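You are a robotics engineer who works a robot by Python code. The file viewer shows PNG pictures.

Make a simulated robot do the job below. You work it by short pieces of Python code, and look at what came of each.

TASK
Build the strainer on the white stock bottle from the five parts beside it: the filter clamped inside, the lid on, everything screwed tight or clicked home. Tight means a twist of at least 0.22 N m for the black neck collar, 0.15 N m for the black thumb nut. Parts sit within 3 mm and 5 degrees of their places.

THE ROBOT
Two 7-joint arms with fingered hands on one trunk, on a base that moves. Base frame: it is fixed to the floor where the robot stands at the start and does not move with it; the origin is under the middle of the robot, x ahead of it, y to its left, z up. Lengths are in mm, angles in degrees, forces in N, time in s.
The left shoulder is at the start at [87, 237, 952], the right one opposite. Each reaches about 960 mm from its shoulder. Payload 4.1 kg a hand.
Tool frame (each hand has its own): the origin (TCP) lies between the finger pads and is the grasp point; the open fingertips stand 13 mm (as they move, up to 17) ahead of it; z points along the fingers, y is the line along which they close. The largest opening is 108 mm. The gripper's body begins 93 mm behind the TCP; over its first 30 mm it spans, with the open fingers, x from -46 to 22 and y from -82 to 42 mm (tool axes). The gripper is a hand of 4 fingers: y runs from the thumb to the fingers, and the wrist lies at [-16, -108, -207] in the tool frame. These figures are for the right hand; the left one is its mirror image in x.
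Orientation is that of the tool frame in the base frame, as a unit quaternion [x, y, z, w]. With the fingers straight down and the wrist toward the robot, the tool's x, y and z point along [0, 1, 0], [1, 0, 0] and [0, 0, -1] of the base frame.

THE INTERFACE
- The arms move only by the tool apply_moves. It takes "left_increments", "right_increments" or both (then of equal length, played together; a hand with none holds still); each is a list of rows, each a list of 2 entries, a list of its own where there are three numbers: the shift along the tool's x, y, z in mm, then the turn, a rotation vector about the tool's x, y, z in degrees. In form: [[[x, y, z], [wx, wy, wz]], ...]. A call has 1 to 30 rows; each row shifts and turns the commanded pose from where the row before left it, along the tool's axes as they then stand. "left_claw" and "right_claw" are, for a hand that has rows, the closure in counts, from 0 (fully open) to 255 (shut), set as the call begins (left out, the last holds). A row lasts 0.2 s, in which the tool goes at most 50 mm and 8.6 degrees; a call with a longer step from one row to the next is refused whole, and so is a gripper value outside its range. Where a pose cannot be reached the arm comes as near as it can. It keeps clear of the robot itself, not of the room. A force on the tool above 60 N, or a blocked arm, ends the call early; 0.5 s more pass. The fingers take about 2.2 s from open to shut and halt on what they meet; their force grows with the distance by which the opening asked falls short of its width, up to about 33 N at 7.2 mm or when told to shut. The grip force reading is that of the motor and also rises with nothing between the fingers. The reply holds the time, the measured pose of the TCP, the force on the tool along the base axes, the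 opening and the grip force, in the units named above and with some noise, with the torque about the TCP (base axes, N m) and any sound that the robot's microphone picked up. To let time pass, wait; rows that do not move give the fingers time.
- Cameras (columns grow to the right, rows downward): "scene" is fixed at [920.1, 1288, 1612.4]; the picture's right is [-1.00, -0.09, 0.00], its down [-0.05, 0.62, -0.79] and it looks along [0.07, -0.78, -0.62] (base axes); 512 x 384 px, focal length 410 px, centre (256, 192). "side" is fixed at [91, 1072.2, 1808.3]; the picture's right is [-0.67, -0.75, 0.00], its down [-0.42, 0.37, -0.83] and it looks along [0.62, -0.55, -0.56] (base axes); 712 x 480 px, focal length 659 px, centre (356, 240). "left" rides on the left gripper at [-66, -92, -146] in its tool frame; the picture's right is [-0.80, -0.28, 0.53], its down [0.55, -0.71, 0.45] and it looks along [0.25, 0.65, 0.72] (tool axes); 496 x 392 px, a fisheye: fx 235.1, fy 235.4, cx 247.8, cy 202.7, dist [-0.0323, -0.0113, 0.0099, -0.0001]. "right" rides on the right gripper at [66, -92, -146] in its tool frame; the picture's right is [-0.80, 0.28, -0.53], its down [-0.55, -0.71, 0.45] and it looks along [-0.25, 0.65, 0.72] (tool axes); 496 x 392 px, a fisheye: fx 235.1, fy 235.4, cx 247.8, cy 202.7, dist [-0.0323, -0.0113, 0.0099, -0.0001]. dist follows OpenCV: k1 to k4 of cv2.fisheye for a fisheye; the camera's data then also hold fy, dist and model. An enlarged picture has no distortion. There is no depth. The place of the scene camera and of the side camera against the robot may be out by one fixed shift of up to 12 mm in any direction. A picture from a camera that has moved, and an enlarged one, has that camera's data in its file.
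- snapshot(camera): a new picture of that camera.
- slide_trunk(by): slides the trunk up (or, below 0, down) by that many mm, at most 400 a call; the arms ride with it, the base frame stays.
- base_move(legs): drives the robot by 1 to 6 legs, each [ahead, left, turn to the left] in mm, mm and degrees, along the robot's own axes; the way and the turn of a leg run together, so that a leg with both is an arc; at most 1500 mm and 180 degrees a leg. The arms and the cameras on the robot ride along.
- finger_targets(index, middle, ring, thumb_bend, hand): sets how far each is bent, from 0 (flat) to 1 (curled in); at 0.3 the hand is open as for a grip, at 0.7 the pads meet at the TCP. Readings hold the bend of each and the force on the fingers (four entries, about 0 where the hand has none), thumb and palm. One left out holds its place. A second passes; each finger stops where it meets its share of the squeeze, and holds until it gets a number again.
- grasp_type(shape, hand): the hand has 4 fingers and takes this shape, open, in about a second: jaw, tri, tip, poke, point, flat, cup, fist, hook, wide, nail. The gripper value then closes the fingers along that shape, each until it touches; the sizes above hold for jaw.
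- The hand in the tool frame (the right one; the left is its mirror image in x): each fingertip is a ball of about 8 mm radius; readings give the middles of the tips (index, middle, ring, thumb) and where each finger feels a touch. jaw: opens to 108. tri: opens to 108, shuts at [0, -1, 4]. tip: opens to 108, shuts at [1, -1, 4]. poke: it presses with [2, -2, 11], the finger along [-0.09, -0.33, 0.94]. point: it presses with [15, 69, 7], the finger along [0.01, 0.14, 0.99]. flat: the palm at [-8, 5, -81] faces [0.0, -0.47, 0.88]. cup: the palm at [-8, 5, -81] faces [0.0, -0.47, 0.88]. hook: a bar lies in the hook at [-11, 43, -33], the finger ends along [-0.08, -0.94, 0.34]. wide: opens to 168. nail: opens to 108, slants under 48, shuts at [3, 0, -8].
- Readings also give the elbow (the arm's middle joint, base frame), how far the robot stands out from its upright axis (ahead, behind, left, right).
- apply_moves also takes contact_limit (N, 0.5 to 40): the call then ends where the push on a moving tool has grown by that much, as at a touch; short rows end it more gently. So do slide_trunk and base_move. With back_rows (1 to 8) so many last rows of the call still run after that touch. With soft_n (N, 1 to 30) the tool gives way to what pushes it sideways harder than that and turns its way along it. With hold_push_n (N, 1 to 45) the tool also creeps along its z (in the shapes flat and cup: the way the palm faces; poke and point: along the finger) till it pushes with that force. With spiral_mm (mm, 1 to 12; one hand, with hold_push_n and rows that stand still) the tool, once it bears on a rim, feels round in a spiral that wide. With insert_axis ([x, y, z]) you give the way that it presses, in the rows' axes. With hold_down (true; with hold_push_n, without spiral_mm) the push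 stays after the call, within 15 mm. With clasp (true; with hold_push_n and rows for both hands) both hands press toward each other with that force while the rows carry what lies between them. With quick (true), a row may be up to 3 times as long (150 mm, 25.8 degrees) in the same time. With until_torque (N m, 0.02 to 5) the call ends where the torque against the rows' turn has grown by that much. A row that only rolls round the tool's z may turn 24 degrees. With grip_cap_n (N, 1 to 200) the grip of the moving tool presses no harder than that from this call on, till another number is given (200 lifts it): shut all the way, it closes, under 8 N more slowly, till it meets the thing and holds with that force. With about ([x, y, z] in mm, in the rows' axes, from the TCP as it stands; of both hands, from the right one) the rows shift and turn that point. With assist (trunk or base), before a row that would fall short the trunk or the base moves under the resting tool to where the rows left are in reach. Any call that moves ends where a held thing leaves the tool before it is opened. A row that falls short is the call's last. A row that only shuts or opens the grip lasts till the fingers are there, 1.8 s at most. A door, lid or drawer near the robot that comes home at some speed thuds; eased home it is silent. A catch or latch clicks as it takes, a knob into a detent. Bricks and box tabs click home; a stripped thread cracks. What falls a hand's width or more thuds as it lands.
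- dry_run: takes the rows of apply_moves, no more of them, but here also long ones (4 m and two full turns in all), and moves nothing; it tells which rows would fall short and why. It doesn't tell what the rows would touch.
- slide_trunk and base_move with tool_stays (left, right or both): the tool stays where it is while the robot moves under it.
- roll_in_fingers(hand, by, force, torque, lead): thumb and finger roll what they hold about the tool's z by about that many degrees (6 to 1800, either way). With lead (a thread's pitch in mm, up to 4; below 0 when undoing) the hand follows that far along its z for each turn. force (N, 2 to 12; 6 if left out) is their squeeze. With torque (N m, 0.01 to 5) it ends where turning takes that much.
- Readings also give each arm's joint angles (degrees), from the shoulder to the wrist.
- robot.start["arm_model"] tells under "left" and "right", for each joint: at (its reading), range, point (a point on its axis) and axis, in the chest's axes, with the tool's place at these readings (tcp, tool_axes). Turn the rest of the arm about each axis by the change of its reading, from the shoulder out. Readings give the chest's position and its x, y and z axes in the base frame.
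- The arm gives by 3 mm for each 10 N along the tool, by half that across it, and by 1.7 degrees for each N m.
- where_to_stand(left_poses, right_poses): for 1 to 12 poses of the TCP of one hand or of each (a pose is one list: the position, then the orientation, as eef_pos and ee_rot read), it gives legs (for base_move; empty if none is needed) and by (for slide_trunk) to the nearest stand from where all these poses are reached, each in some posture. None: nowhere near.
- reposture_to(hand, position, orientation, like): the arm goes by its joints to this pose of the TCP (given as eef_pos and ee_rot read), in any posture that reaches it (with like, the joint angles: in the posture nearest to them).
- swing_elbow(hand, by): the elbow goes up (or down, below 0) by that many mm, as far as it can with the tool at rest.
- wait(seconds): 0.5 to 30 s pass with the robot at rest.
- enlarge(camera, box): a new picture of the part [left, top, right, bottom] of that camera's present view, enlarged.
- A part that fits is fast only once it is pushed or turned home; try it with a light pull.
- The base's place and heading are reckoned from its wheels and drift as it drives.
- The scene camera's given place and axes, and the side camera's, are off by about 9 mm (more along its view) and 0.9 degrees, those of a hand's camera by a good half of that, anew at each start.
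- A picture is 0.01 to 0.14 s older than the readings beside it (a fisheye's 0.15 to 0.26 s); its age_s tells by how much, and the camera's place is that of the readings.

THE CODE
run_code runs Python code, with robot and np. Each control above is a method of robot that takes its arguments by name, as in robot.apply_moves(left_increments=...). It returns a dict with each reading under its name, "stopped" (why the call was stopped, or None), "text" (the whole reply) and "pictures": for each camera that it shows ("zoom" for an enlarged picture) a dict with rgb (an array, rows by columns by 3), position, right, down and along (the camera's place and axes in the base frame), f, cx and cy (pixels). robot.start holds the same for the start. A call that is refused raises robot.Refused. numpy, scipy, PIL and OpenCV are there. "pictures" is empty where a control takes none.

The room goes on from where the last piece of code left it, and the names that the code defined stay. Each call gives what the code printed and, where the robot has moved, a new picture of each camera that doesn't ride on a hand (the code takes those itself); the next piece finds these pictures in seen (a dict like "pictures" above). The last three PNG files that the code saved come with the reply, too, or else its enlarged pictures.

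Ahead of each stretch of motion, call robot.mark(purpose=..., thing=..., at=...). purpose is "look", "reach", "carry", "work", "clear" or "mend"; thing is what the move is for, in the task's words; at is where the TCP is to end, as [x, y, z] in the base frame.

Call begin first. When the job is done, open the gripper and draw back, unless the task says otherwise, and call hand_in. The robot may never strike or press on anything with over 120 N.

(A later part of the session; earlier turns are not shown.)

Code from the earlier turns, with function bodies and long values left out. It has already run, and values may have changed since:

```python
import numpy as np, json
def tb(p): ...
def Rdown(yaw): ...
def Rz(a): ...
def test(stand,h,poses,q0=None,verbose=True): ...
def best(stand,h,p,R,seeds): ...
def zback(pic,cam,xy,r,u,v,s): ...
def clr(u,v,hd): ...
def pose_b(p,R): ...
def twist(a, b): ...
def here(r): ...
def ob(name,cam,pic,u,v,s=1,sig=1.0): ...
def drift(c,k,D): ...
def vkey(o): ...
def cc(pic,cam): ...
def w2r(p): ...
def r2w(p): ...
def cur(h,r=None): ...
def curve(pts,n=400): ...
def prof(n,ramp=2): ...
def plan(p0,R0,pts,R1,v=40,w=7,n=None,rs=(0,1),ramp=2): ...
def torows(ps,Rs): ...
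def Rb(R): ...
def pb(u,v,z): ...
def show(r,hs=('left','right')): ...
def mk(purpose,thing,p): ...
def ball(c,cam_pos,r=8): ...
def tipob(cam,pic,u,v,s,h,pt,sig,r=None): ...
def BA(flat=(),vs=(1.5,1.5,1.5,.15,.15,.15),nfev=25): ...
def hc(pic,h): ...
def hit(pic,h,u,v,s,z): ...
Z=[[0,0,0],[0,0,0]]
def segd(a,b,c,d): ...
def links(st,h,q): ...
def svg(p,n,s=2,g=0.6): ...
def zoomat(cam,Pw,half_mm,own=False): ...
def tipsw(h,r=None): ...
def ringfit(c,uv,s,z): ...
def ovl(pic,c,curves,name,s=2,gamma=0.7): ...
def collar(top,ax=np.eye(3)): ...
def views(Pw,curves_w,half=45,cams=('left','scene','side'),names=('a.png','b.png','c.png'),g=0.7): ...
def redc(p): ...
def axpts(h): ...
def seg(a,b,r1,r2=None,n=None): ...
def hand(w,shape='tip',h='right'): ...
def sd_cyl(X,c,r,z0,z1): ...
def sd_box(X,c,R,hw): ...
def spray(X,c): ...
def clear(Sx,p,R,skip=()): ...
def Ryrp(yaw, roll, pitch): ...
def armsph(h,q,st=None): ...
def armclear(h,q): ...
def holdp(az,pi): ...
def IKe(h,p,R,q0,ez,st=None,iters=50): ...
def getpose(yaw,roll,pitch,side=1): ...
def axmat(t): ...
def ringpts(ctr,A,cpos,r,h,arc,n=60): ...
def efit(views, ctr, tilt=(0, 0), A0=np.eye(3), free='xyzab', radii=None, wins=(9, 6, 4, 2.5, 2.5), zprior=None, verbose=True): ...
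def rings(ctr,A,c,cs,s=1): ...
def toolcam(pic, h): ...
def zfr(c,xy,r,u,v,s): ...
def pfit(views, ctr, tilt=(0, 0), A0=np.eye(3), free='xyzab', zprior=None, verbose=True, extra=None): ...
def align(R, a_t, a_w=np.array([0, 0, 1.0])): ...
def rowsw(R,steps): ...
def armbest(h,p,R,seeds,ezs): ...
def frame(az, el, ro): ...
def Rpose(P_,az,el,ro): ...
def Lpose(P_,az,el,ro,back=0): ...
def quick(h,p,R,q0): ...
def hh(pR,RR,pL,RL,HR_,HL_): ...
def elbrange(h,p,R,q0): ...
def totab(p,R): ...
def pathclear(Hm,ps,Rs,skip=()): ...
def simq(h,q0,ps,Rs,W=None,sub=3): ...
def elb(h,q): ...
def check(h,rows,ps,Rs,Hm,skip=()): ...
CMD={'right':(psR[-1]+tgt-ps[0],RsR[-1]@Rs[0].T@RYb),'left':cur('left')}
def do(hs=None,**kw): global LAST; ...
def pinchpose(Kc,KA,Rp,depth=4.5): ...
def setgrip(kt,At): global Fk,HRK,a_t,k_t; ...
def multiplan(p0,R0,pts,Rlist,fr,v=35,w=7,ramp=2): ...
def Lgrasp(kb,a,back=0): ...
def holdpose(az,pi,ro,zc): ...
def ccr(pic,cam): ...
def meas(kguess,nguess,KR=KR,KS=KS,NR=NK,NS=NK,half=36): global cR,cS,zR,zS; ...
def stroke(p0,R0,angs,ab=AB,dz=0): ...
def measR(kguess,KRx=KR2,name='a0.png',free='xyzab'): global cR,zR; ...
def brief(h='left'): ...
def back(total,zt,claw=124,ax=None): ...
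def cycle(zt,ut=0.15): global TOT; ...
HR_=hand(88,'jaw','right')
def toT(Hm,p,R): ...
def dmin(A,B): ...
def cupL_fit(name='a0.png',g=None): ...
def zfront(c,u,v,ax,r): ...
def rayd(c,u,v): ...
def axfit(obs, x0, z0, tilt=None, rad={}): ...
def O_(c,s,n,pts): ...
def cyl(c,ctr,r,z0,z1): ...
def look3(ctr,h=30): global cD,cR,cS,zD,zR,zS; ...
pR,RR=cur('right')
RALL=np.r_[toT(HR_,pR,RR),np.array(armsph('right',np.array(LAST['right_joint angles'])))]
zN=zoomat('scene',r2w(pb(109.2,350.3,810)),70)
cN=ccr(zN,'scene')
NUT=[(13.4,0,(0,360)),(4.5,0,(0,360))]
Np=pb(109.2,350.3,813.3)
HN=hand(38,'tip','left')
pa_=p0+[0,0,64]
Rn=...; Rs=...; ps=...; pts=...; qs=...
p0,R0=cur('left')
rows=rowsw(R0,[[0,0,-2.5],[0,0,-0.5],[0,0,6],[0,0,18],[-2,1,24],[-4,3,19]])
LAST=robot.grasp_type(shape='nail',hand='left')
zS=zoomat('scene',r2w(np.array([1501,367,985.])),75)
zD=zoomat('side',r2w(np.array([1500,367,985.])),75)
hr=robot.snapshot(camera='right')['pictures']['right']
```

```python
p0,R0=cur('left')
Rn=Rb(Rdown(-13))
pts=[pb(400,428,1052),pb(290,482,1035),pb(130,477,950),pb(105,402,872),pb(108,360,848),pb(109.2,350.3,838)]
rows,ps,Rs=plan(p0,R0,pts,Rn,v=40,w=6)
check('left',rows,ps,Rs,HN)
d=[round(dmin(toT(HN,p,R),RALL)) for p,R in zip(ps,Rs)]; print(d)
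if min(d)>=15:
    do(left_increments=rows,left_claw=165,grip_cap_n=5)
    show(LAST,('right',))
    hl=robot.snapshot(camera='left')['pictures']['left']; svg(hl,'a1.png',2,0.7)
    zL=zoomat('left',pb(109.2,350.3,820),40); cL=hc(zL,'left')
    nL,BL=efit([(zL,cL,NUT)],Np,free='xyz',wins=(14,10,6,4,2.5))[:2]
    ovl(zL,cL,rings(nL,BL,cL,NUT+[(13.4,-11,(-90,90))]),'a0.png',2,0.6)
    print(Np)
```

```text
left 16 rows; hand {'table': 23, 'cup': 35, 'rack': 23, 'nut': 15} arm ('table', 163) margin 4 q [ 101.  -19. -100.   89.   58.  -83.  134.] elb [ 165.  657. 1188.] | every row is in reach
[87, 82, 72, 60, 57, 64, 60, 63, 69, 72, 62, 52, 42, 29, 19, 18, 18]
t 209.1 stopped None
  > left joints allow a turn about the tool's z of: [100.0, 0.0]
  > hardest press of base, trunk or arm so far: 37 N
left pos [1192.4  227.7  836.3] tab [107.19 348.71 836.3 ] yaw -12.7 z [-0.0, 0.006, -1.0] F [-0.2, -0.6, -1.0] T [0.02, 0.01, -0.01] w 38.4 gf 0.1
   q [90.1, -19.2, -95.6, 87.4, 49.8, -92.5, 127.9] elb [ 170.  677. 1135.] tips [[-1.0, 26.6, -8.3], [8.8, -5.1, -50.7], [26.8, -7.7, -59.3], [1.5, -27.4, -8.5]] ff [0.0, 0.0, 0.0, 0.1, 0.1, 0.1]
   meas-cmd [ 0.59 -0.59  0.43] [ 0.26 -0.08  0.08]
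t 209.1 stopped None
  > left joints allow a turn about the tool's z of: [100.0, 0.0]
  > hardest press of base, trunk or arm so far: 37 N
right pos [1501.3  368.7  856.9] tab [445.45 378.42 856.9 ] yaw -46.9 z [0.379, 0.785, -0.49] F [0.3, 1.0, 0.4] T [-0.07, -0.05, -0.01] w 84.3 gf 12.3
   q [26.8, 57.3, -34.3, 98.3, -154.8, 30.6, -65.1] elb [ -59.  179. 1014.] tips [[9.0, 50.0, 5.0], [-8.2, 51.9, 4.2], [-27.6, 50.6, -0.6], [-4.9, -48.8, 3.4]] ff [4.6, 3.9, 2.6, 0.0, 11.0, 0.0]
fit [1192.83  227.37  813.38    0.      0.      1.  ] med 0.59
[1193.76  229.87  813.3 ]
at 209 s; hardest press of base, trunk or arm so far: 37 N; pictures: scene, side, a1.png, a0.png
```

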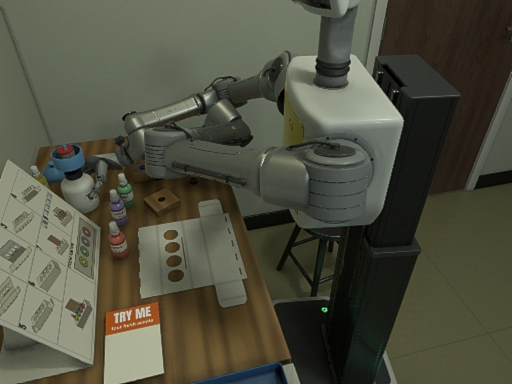

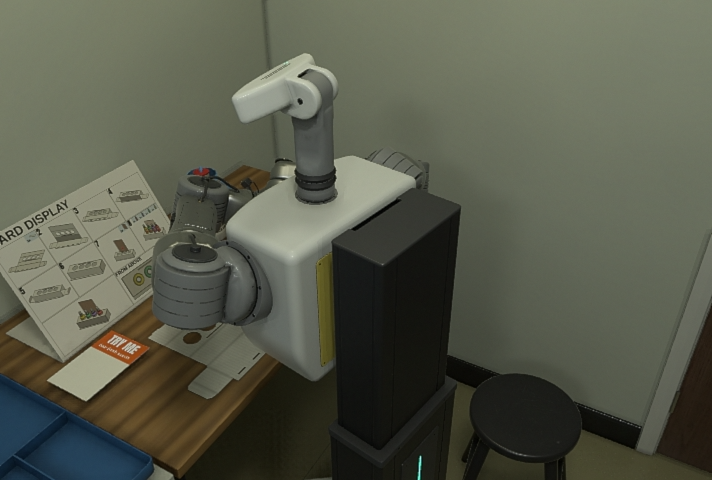

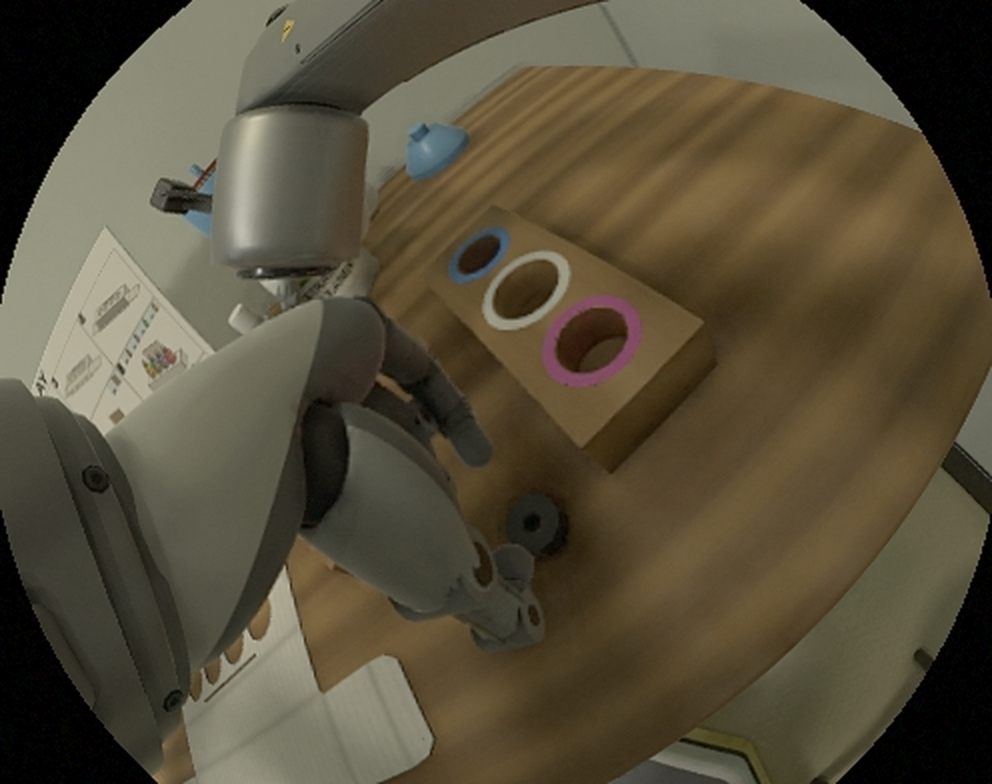

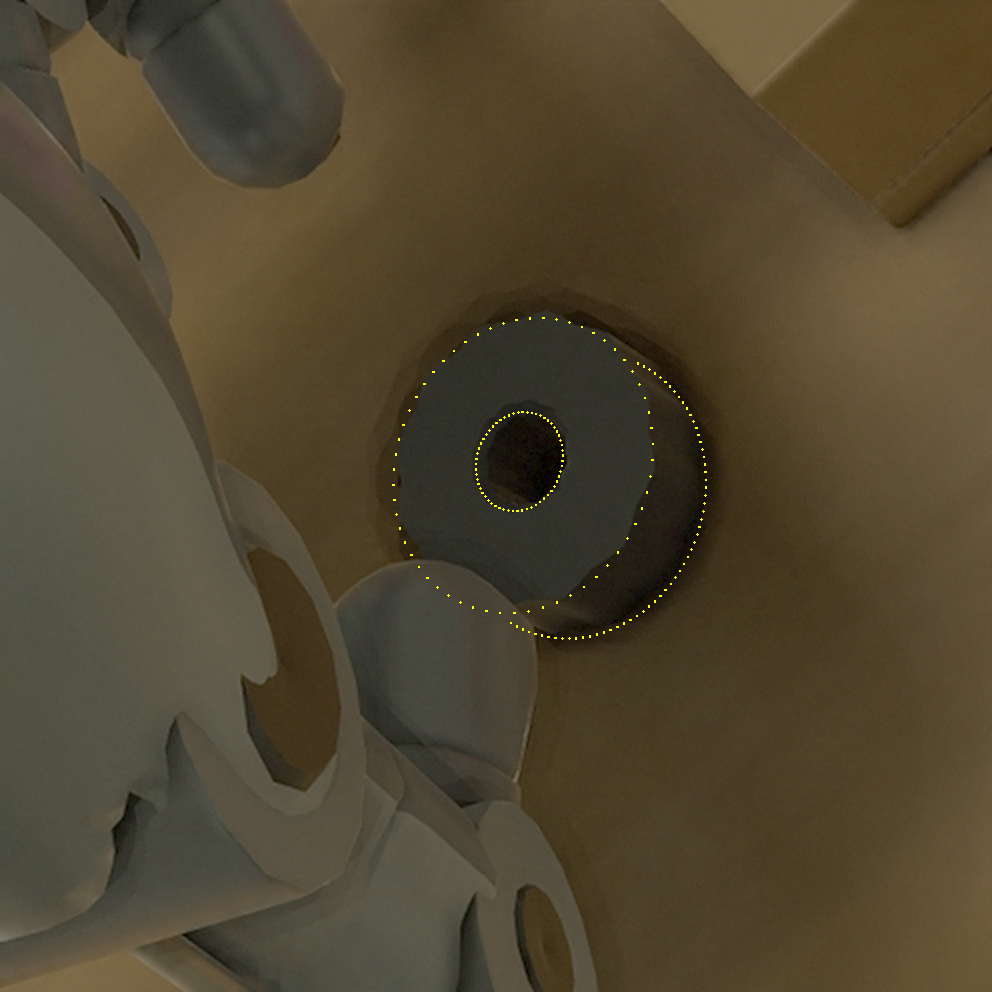

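```python
o,d=rayd(cL,526/2-0.25,453/2-0.25)
for z in (812.3,812.8,813.4): print(np.round(o+d*(z-o[2])/d[2],1))
nut=o+d*(812.8-o[2])/d[2]
p0,R0=cur('left')
MID=np.array([-0.5,-0.3,0])
tgt=np.r_[nut[:2]-(R0@MID)[:2],808.]
print(tgt-p0)
dl=tgt-p0
rows=rowsw(R0,[[dl[0]*0.6,dl[1]*0.6,-4],[dl[0]*0.4,dl[1]*0.4,-5]]+[[0,0,(dl[2]+9)/4]]*4+[[0,0,-1.5]]*6)
do(left_increments=rows,contact_limit=3)
zL=zoomat('left',np.r_[nut[:2],810],36); cL=hc(zL,'left')
p,R=cur('left'); tp=np.array(LAST['left_fingertips'])
ovl(zL,cL,rings(nut,np.eye(3),cL,NUT+[(13.4,-11,(-90,90))])+[np.array([p+R@tp[0],p+R@tp[3]])],'a0.png',2,0.6)
print('nut in tool',R.T@(nut-p))
```

```text
[1193.8  227.   812.3]
[1193.5  226.8  812.8]
[1193.3  226.5  813.4]
[  1.38  -0.42 -28.3 ]
t 210.0 stopped None
  > left hand out of reach, approached as far as the arm can: row 2 (row 2: the arm would meet the robot's body; short by 5.0 mm and 0.0 degrees)
  > left joints allow a turn about the tool's z of: [100.0, 0.0]
  > hardest press of base, trunk or arm so far: 37 N
left pos [1194.5  227.6  832.8] tab [109.14 347.91 832.8 ] yaw -12.7 z [0.003, 0.003, -1.0] F [-0.6, 0.6, -0.5] T [-0.01, 0.02, -0.01] w 38.4 gf 0.1
   q [89.7, -19.3, -96.2, 87.0, 49.4, -92.0, 127.9] elb [ 166.  676. 1131.] tips [[-1.0, 26.6, -8.3], [8.8, -5.1, -50.7], [26.8, -7.7, -59.3], [1.5, -27.4, -8.5]] ff [0.0, 0.0, 0.0, 0.0, 0.0, 0.0]
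   meas-cmd [ 1.37 -0.11 34.23] [ 0.11 -0.25  0.08]
nut in tool [-0.78 -1.11 19.99]
at 210 s; hardest press of base, trunk or arm so far: 37 N; pictures: scene, side, a0.png
```

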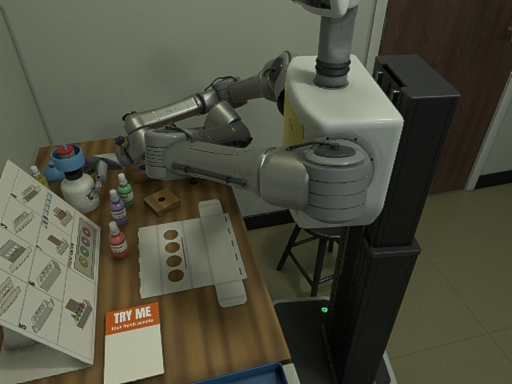

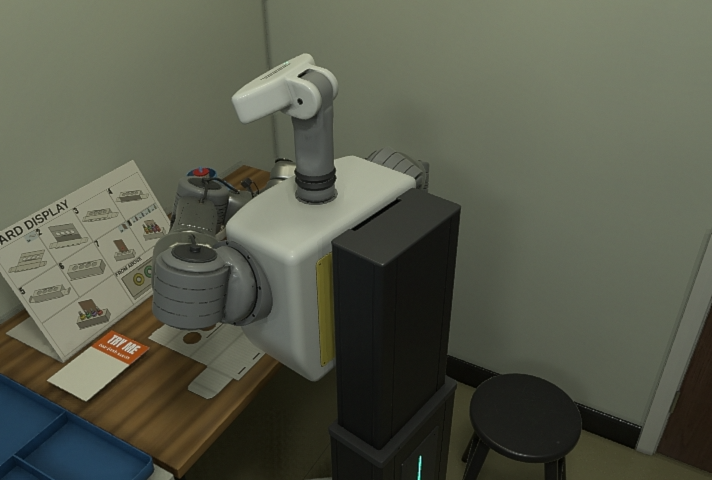

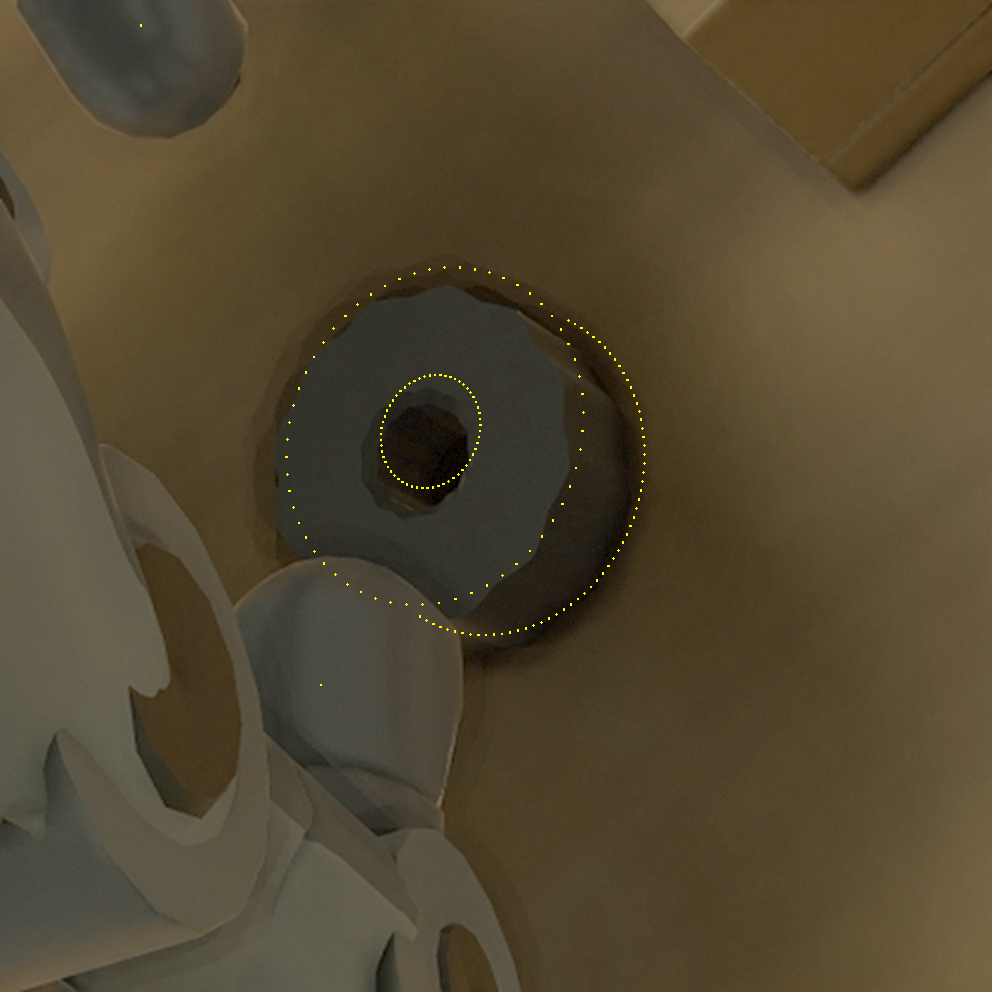

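```python
p0,R0=cur('left'); CMD['left']=(p0.copy(),R0.copy())
o,d=rayd(cL,420/2-0.25,450/2-0.25); nut2=o+d*(812.8-o[2])/d[2]; print(nut2,nut)
for yaw in (-13,-17,-21,-26,-32,-40):
    Rn=Rb(Rdown(yaw)); tgt=np.r_[(nut2[:2]+nut[:2])/2,800.]
    rows,ps,Rs=plan(p0,R0,[np.r_[tgt[:2],825],tgt],Rn,n=8,rs=(0,0.5))
    t=robot.dry_run(left_increments=rows)['text']
    print(yaw,t[:330].replace('\n',' | '))
    print('   rack',round(clear(HN,*totab(tgt+[0,0,12],Rn))['rack']))
```

```text
[1192.43  228.    812.8 ] [1193.54  226.75  812.8 ]
-13 left hand would fall short: row 3, 4, 5, 6, 7 (row 3: the arm would meet the robot's body; short by 5.0 mm and 0.0 degrees; the last pose is in reach with the trunk moved by -50.0 mm; with assist the robot looks for a place from which the rows are in reach) | left fingertips at the last pose, as now bent (base frame): [[1219.0, 23
   rack 12
-17 every row is in reach | left fingertips at the last pose, as now bent (base frame): [[1219.0, 229.0, 808.0], [1188.0, 238.0, 850.0], [1183.0, 256.0, 859.0], [1165.0, 229.0, 809.0]]
   rack 9
-21 every row is in reach | left fingertips at the last pose, as now bent (base frame): [[1219.0, 227.0, 808.0], [1189.0, 238.0, 850.0], [1185.0, 256.0, 859.0], [1165.0, 231.0, 809.0]]
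   rack 7
-26 every row is in reach | left fingertips at the last pose, as now bent (base frame): [[1219.0, 225.0, 808.0], [1190.0, 238.0, 850.0], [1188.0, 257.0, 859.0], [1166.0, 233.0, 809.0]]
   rack 4
-32 every row is in reach | left fingertips at the last pose, as now bent (base frame): [[1219.0, 222.0, 808.0], [1191.0, 239.0, 850.0], [1191.0, 257.0, 859.0], [1166.0, 236.0, 809.0]]
   rack 1
-40 every row is in reach | left fingertips at the last pose, as now bent (base frame): [[1217.0, 218.0, 808.0], [1192.0, 239.0, 850.0], [1195.0, 257.0, 859.0], [1168.0, 239.0, 809.0]]
   rack -2
at 210 s; hardest press of base, trunk or arm so far: 37 N; pictures: scene, side
```

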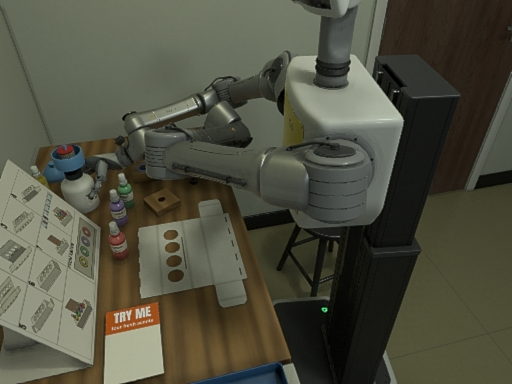

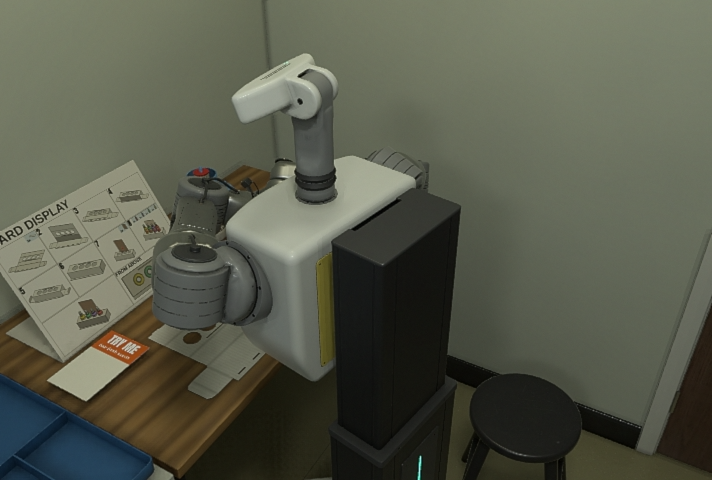

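```python
hl=robot.snapshot(camera='left')['pictures']['left']; cl_=hc(hl,'left')
zL=zoomat('left',pb(150,325,840),75); cL=hc(zL,'left')
p,R=cur('left')
svg(zL,'a0.png',2,0.6)
zS=zoomat('scene',r2w(pb(120,350,850)),110); cS=ccr(zS,'scene'); svg(zS,'a1.png',2,0.6)
svg(hl,'a2.png',2,0.6)
```

```text
at 210 s; hardest press of base, trunk or arm so far: 37 N; pictures: a0.png, a1.png, a2.png
```

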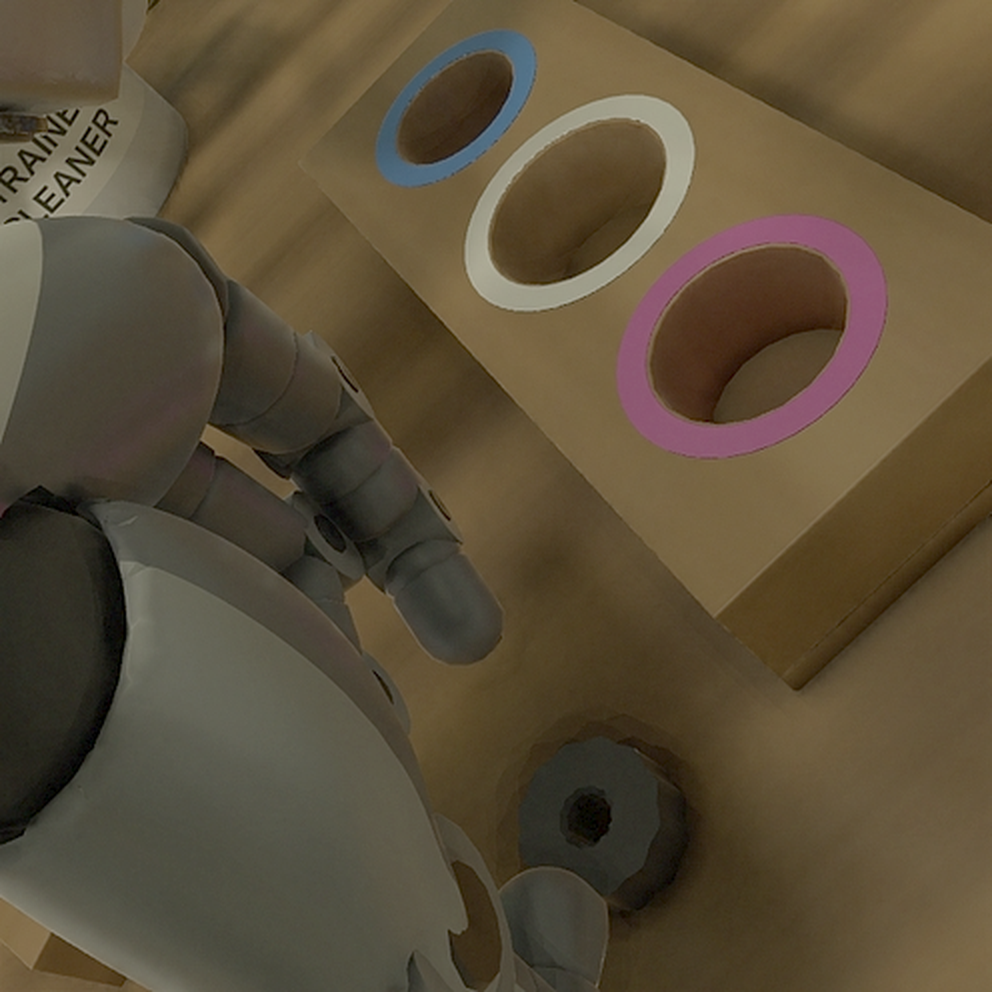

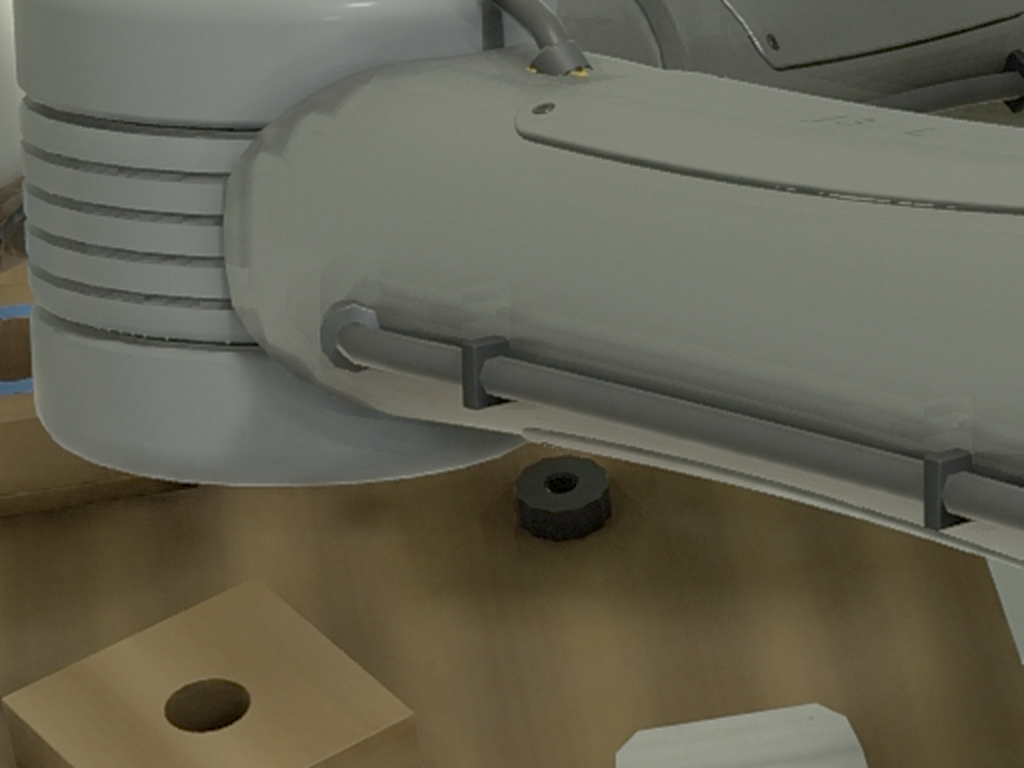

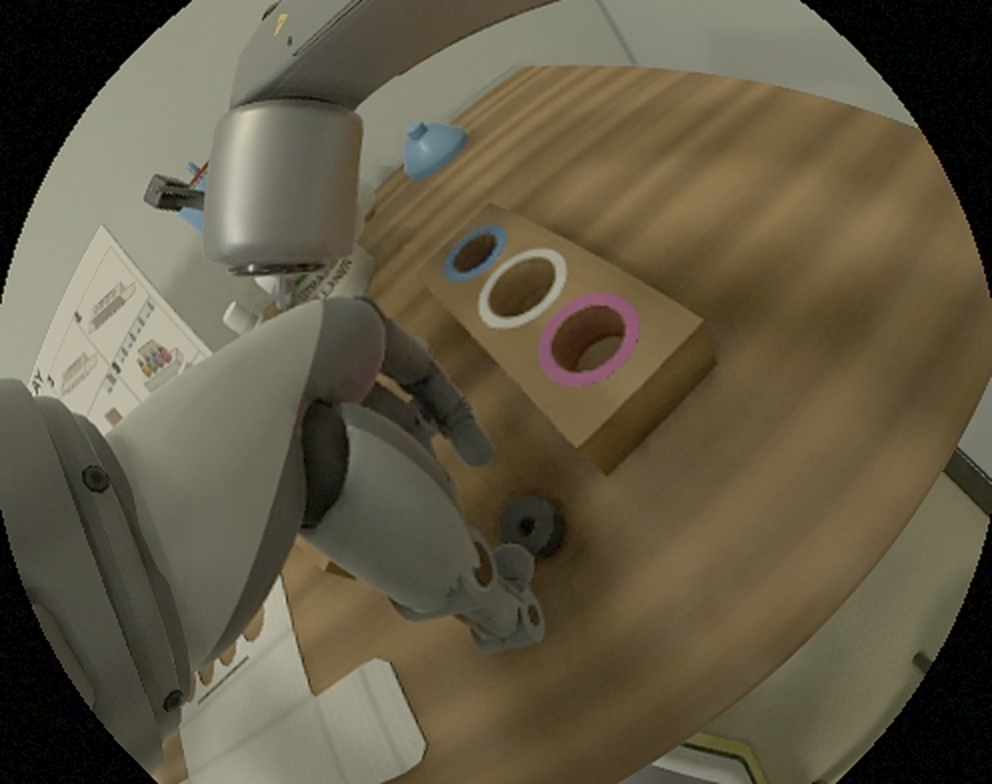

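```python
def atz(c,u,v,z,s=2):
    o,d=rayd(c,(u+.5)/s-.5,(v+.5)/s-.5); return o+d*(z-o[2])/d[2]
foot=atz(cL,796,690,802.5); o,d=rayd(cL,716/2,616/2); t=((foot-o)[:2]@d[:2])/(d[:2]@d[:2]); top=o+t*d
far=atz(cL,300,163,top[2]); nut3=atz(cL,587,816,812.8)
print(foot,top,far,nut3)
for yaw in (-13,-17,-19,-21):
    Rn=Rb(Rdown(yaw)); pt=np.r_[nut3[:2],803.]
    print(yaw,'rack edge in tool',np.round(Rn.T@(top-pt),1),np.round(Rn.T@(top+(far-top)*0.3-pt),1))
```

```text
[1202.42  190.48  802.5 ] [1202.4   190.52  834.32] [1376.91  253.01  834.32] [1192.43  228.18  812.8 ]
-13 rack edge in tool [-38.5   5.6 -31.3] [-25.9  59.8 -31.3]
-17 rack edge in tool [-38.1   8.3 -31.3] [-21.6  61.4 -31.3]
-19 rack edge in tool [-37.7   9.6 -31.3] [-19.5  62.2 -31.3]
-21 rack edge in tool [-37.4  10.9 -31.3] [-17.3  62.8 -31.3]
at 210 s; hardest press of base, trunk or arm so far: 37 N; pictures: none, as the robot has not moved
```

```python
p0,R0=cur('left')
Rn=Rb(Rdown(-19)); tgt=np.r_[nut3[:2]*0.75+nut[:2]*0.25-(Rn@MID)[:2],808.]
rows,ps,Rs=plan(p0,R0,[np.r_[tgt[:2],826],tgt],Rn,n=6,rs=(0,0.5),ramp=1)
rows=rows+[[[0,0,1.5],[0,0,0]]]*6
t=robot.dry_run(left_increments=rows)['text']; print(t[:200])
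if 'every row is in reach' in t:
    do(left_increments=rows,contact_limit=3)
    zL=zoomat('left',np.r_[nut[:2],810],36); cL=hc(zL,'left')
    p,R=cur('left'); tp=np.array(LAST['left_fingertips'])
    ovl(zL,cL,rings(nut3,np.eye(3),cL,NUT+[(13.4,-11,(-90,90))])+[np.array([p+R@tp[0],p+R@tp[3]])],'a0.png',2,0.6)
    print('nut in tool',R.T@(nut3-p))
```

```text
every row is in reach
left fingertips at the last pose, as now bent (base frame): [[1219.0, 229.0, 807.0], [1188.0, 239.0, 849.0], [1184.0, 257.0, 858.0], [1165.0, 231.0, 808.0]]
t 213.0 stopped stopped in row 12 (left hand): the force on the tool changed by as much as was asked; the commanded pose now lies on the row's line, as far along as the tool got
  > left joints allow a turn about the tool's z of: [100.0, 0.0]
  > hardest press of base, trunk or arm so far: 37 N
  > stopped in row 12 (left hand): the force on the tool changed by as much as was asked; the commanded pose now lies on the row's line, as far along as the tool got
left pos [1192.5  230.   801.1] tab [108.05 350.84 801.1 ] yaw -19.4 z [0.001, -0.001, -1.0] F [-0.6, -0.2, 0.3] T [0.03, -0.03, 0.02] w 38.4 gf 0.0
   q [85.2, -18.4, -100.1, 87.0, 43.4, -87.2, 123.6] elb [ 174.  690. 1104.] tips [[-1.0, 26.6, -8.3], [8.8, -5.1, -50.7], [26.8, -7.7, -59.3], [1.5, -27.4, -8.5]] ff [0.7, 0.0, 0.1, 0.0, 0.1, 0.0]
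   meas-cmd [0. 0. 0.] [0. 0. 0.]
nut in tool [ -1.83  -0.06 -11.7 ]
at 213 s; hardest press of base, trunk or arm so far: 37 N; pictures: scene, side, a0.png
```

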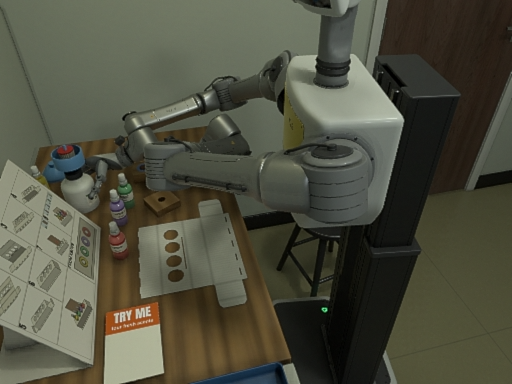

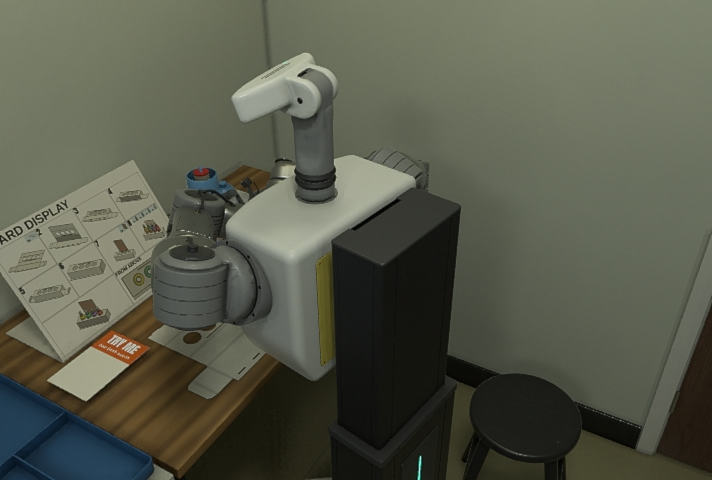

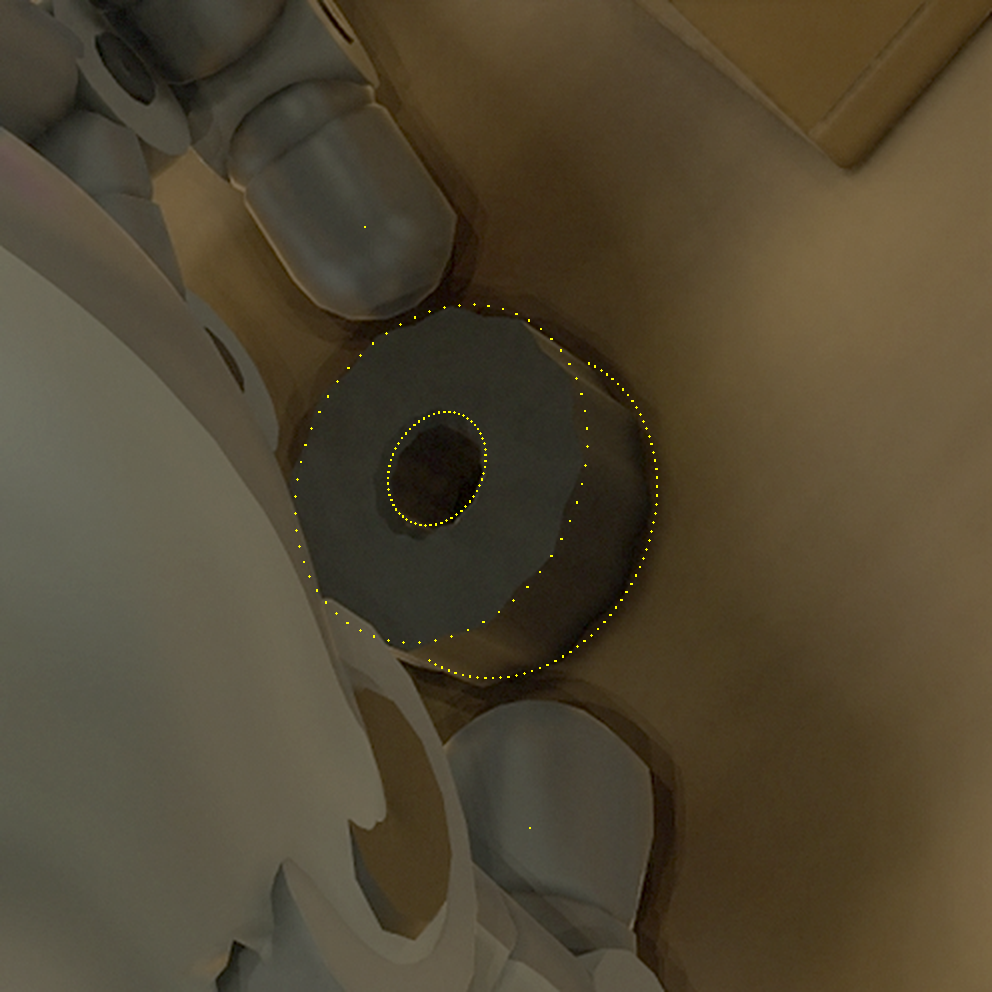

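```python
do(left_increments=[[[-0.6,0,0],[0,0,0]],Z,Z],left_claw=255,grip_cap_n=5,hold_push_n=2)
print(LAST['left_touch'])
if LAST['left_finger_force']<3.5:
    do(left_increments=[Z,Z],left_claw=255); print(LAST['left_touch'])
zL=zoomat('left',np.r_[nut[:2],810],30); cL=hc(zL,'left')
p,R=cur('left'); tp=np.array(LAST['left_fingertips'])
ovl(zL,cL,rings(nut3,np.eye(3),cL,NUT+[(13.4,-11,(-90,90))])+[np.array([p+R@tp[0],p+R@tp[3]])],'a0.png',2,0.6)
```

```text
t 215.5 stopped None
  > left joints allow a turn about the tool's z of: [100.0, 0.0]
  > hardest press of base, trunk or arm so far: 37 N
left pos [1191.2  229.5  801. ] tab [106.66 350.8  801.  ] yaw -19.4 z [-0.001, -0.001, -1.0] F [-0.5, -0.5, 0.9] T [0.03, 0.01, 0.02] w 23.7 gf 5.2
   q [85.2, -18.6, -100.1, 86.7, 43.4, -87.1, 123.5] elb [ 171.  686. 1106.] tips [[-2.5, 18.9, -7.5], [9.1, -3.4, -62.3], [27.5, -5.2, -69.2], [0.2, -20.4, -8.7]] ff [5.1, 0.1, 0.0, 0.0, 4.5, 0.0]
   meas-cmd [0. 0. 0.] [0. 0. 0.]
[[-1.5, 13.5, -7.0], None, None, [-0.6, -12.5, -8.1]]
at 216 s; hardest press of base, trunk or arm so far: 37 N; pictures: scene, side, a0.png
```

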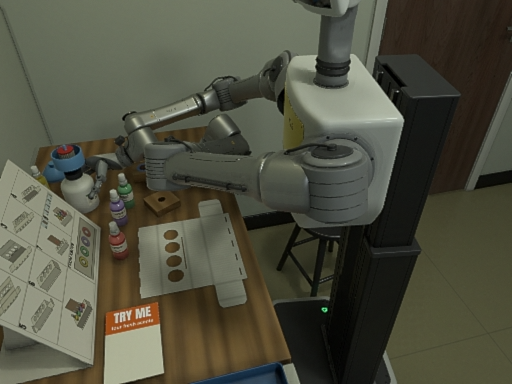

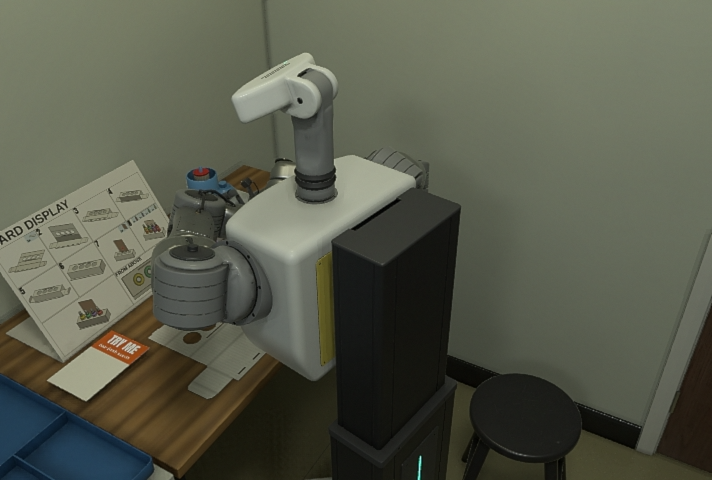

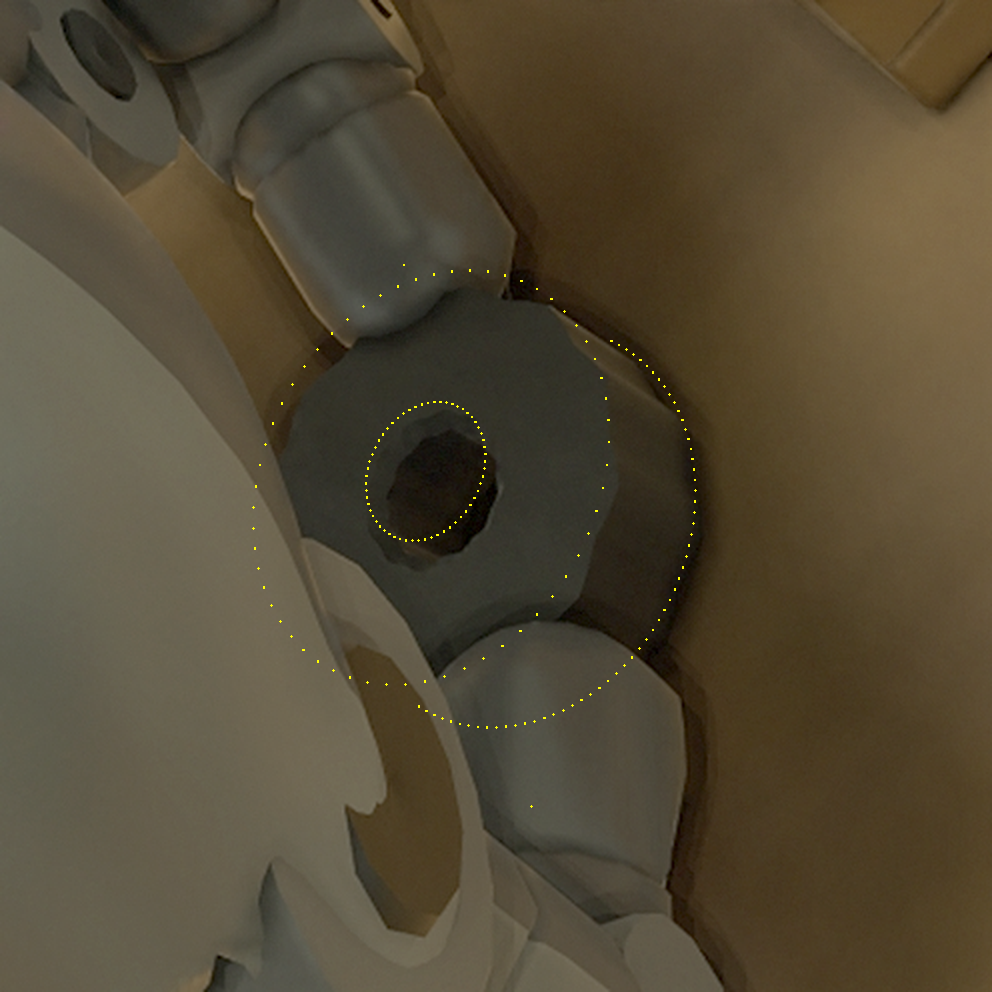

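```python
S0=np.array([1501.5,367,1005.])
zR=zoomat('right',S0,26); cR=hc(zR,'right'); svg(zR,'a0.png',2,0.6)
zS=zoomat('scene',r2w(S0),48); cS=ccr(zS,'scene'); svg(zS,'a1.png',2,0.6)
zD=zoomat('side',r2w(S0),45); cD=ccr(zD,'side'); svg(zD,'a2.png',1.5,0.6)
```

```text
at 216 s; hardest press of base, trunk or arm so far: 37 N; pictures: a0.png, a1.png, a2.png
```

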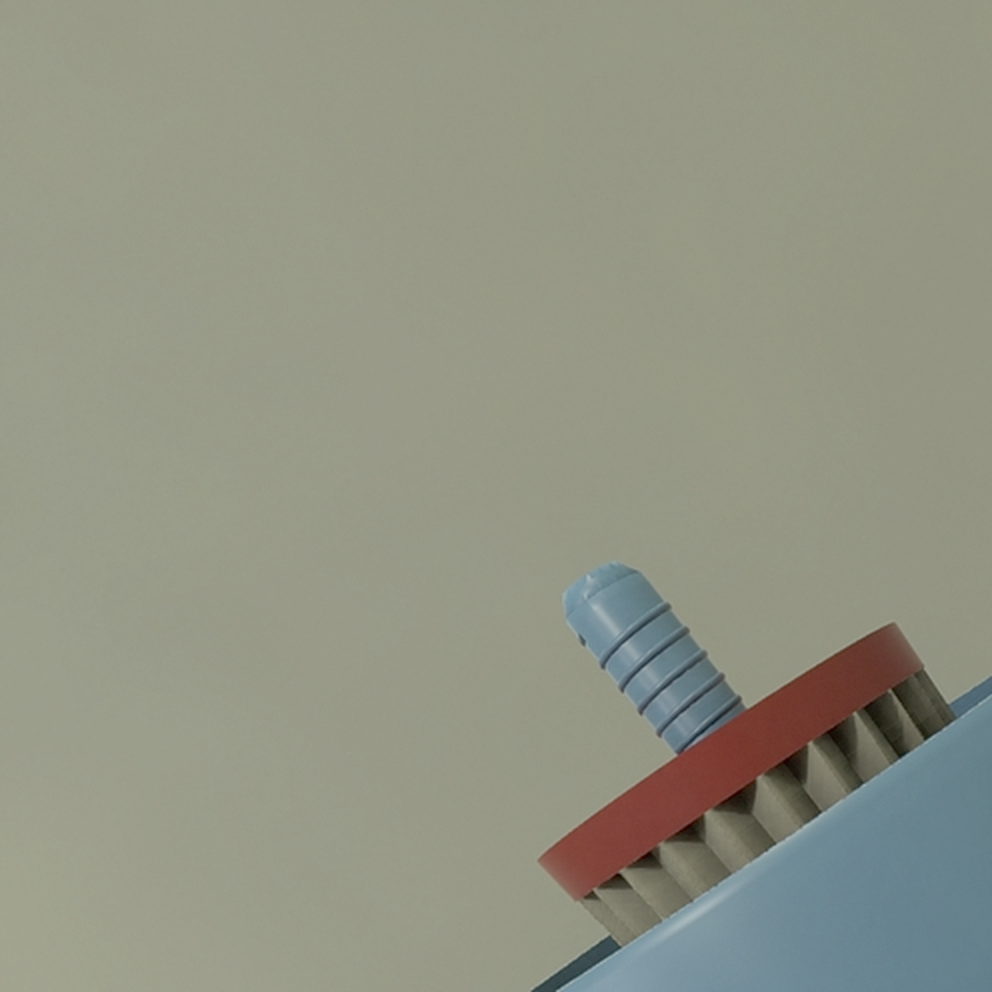

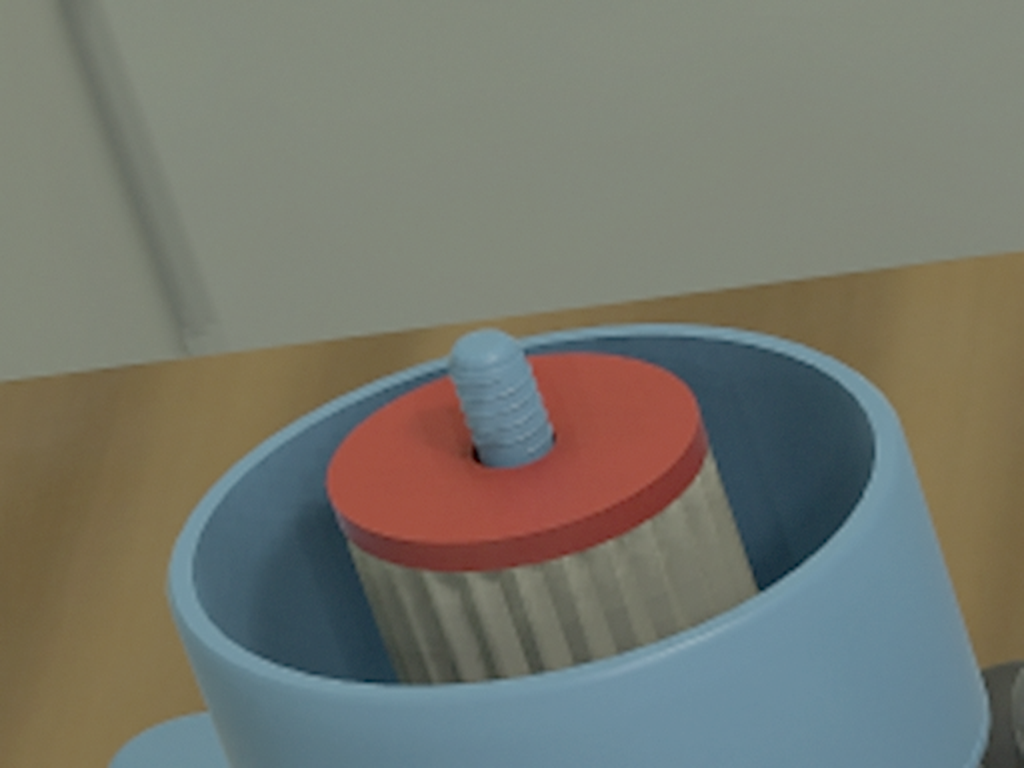

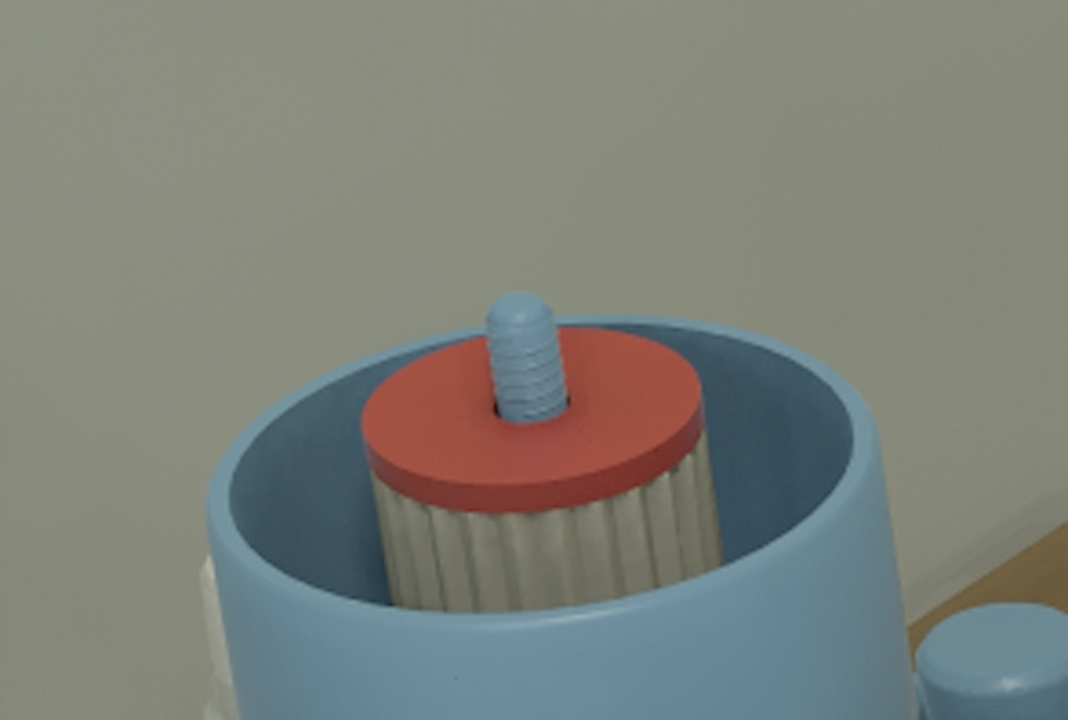

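```python
sobs=O_(cR,2,'st',[(567,622),(676,752),(644,576),(744,706)])+O_(cS,2,'st',[(449,368),(478,452),(525,350),(553,432)])+O_(cD,1.5,'st',[(487,322),(497,405),(555,315),(568,398)])
xs=axfit(sobs,np.array([1501,367]),1008,tilt=(0,0),rad=dict(st=4))
def zaxis(c,u,v,ax,s=2):
    o,d=rayd(c,(u+.5)/s-.5,(v+.5)/s-.5); t=((ax[:2]-o[:2])@d[:2])/(d[:2]@d[:2]); return (o+t*d)[2]
print('thread z',np.round([zaxis(cR,u,v,xs) for u,v in [(668,604),(688,629),(706,653),(723,676),(740,698)]],2))
print('stud top',zaxis(cR,592,570,xs),'filter top',zaxis(cR,538,861,xs),zaxis(cR,895,624,xs))
STUD=np.array([xs[0],xs[1],zaxis(cR,592,570,xs)])
rimfit=efit([(zS,cS,[(39.3,0,(0,360)),(36.6,0,(0,360))]),(zD,cD,[(39.3,0,(0,360)),(36.6,0,(0,360))])],np.r_[STUD[:2],STUD[2]-23],free='xyzab',wins=(12,8,6,4,2.5))[:2]
p0,R0=cur('left')
NT=np.array([-1.2,-0.8,0.])
Rn=Rb(Rdown(-12))
tgt=np.r_[STUD[:2]+[-0.8,0.8]-(Rn@NT)[:2],STUD[2]+2+9]
pts=[p0+[0,0,24],pb(107,368,850),pb(106,410,880),pb(135,478,960),pb(290,484,1040),pb(410,420,1052),tgt+[0,0,14],tgt]
rows,ps,Rs=multiplan(p0,R0,pts,[R0,R0,Rb(Rdown(-17)),Rn],[0,0.15,0.4,1],v=36,w=6) if False else plan(p0,R0,pts,Rn,v=34,w=6,rs=(0.3,0.9),ramp=3)
HN=hand(28,'tip','left'); HN[:,2]-=np.clip((HN[:,2]+90)/94,0,1)*12
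check('left',rows,ps,Rs,HN)
d=[round(dmin(toT(HN,p,R),RALL)) for p,R in zip(ps,Rs)]; print(d)
for p,R in zip(ps,Rs): print(np.round(tb(r2w(p)),0) , end=' ')
```

```text
axis at z 1008 [1502.65  368.05] lean deg (x,y) [0. 0.] {'st': np.float64(3.99)} res [-0.13 -0.22 -0.15 -0.18  0.07  0.08  0.1   0.11 -0.08  0.26  0.04  0.09]
thread z [1006.87 1004.76 1002.73 1000.75  998.78]
stud top 1011.3275763695915 filter top 997.0474211644007 996.8542788507924
fit [1502.48  368.27  990.21    0.04    0.17    1.  ] med 0.4
left 20 rows; hand {'table': -2, 'cup': 46, 'rack': 10, 'nut': -3} arm ('table', 126) margin 5 q [ 98.  -0. -80.  59.  60. -76.  82.] elb [ 246.  745. 1224.] | every row is in reach
[36, 32, 24, 21, 24, 33, 45, 54, 65, 75, 78, 72, 69, 67, 72, 68, 72, 81, 87, 89, 88]
[107. 351. 801.] [107. 351. 808.] [107. 354. 823.] [107. 366. 844.] [107. 391. 867.] [111. 415. 889.] [120. 437. 913.] [135. 455. 937.] [156. 468. 960.] [182. 475. 979.] [211. 478. 997.] [ 241.  478. 1011.] [ 271.  475. 1024.] [ 303.  468. 1034.] [ 333.  457. 1041.] [ 363.  443. 1046.] [ 392.  425. 1046.] [ 419.  405. 1044.] [ 437.  390. 1037.] [ 446.  381. 1029.] [ 447.  379. 1022.]
at 216 s; hardest press of base, trunk or arm so far: 37 N; pictures: scene, side
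```

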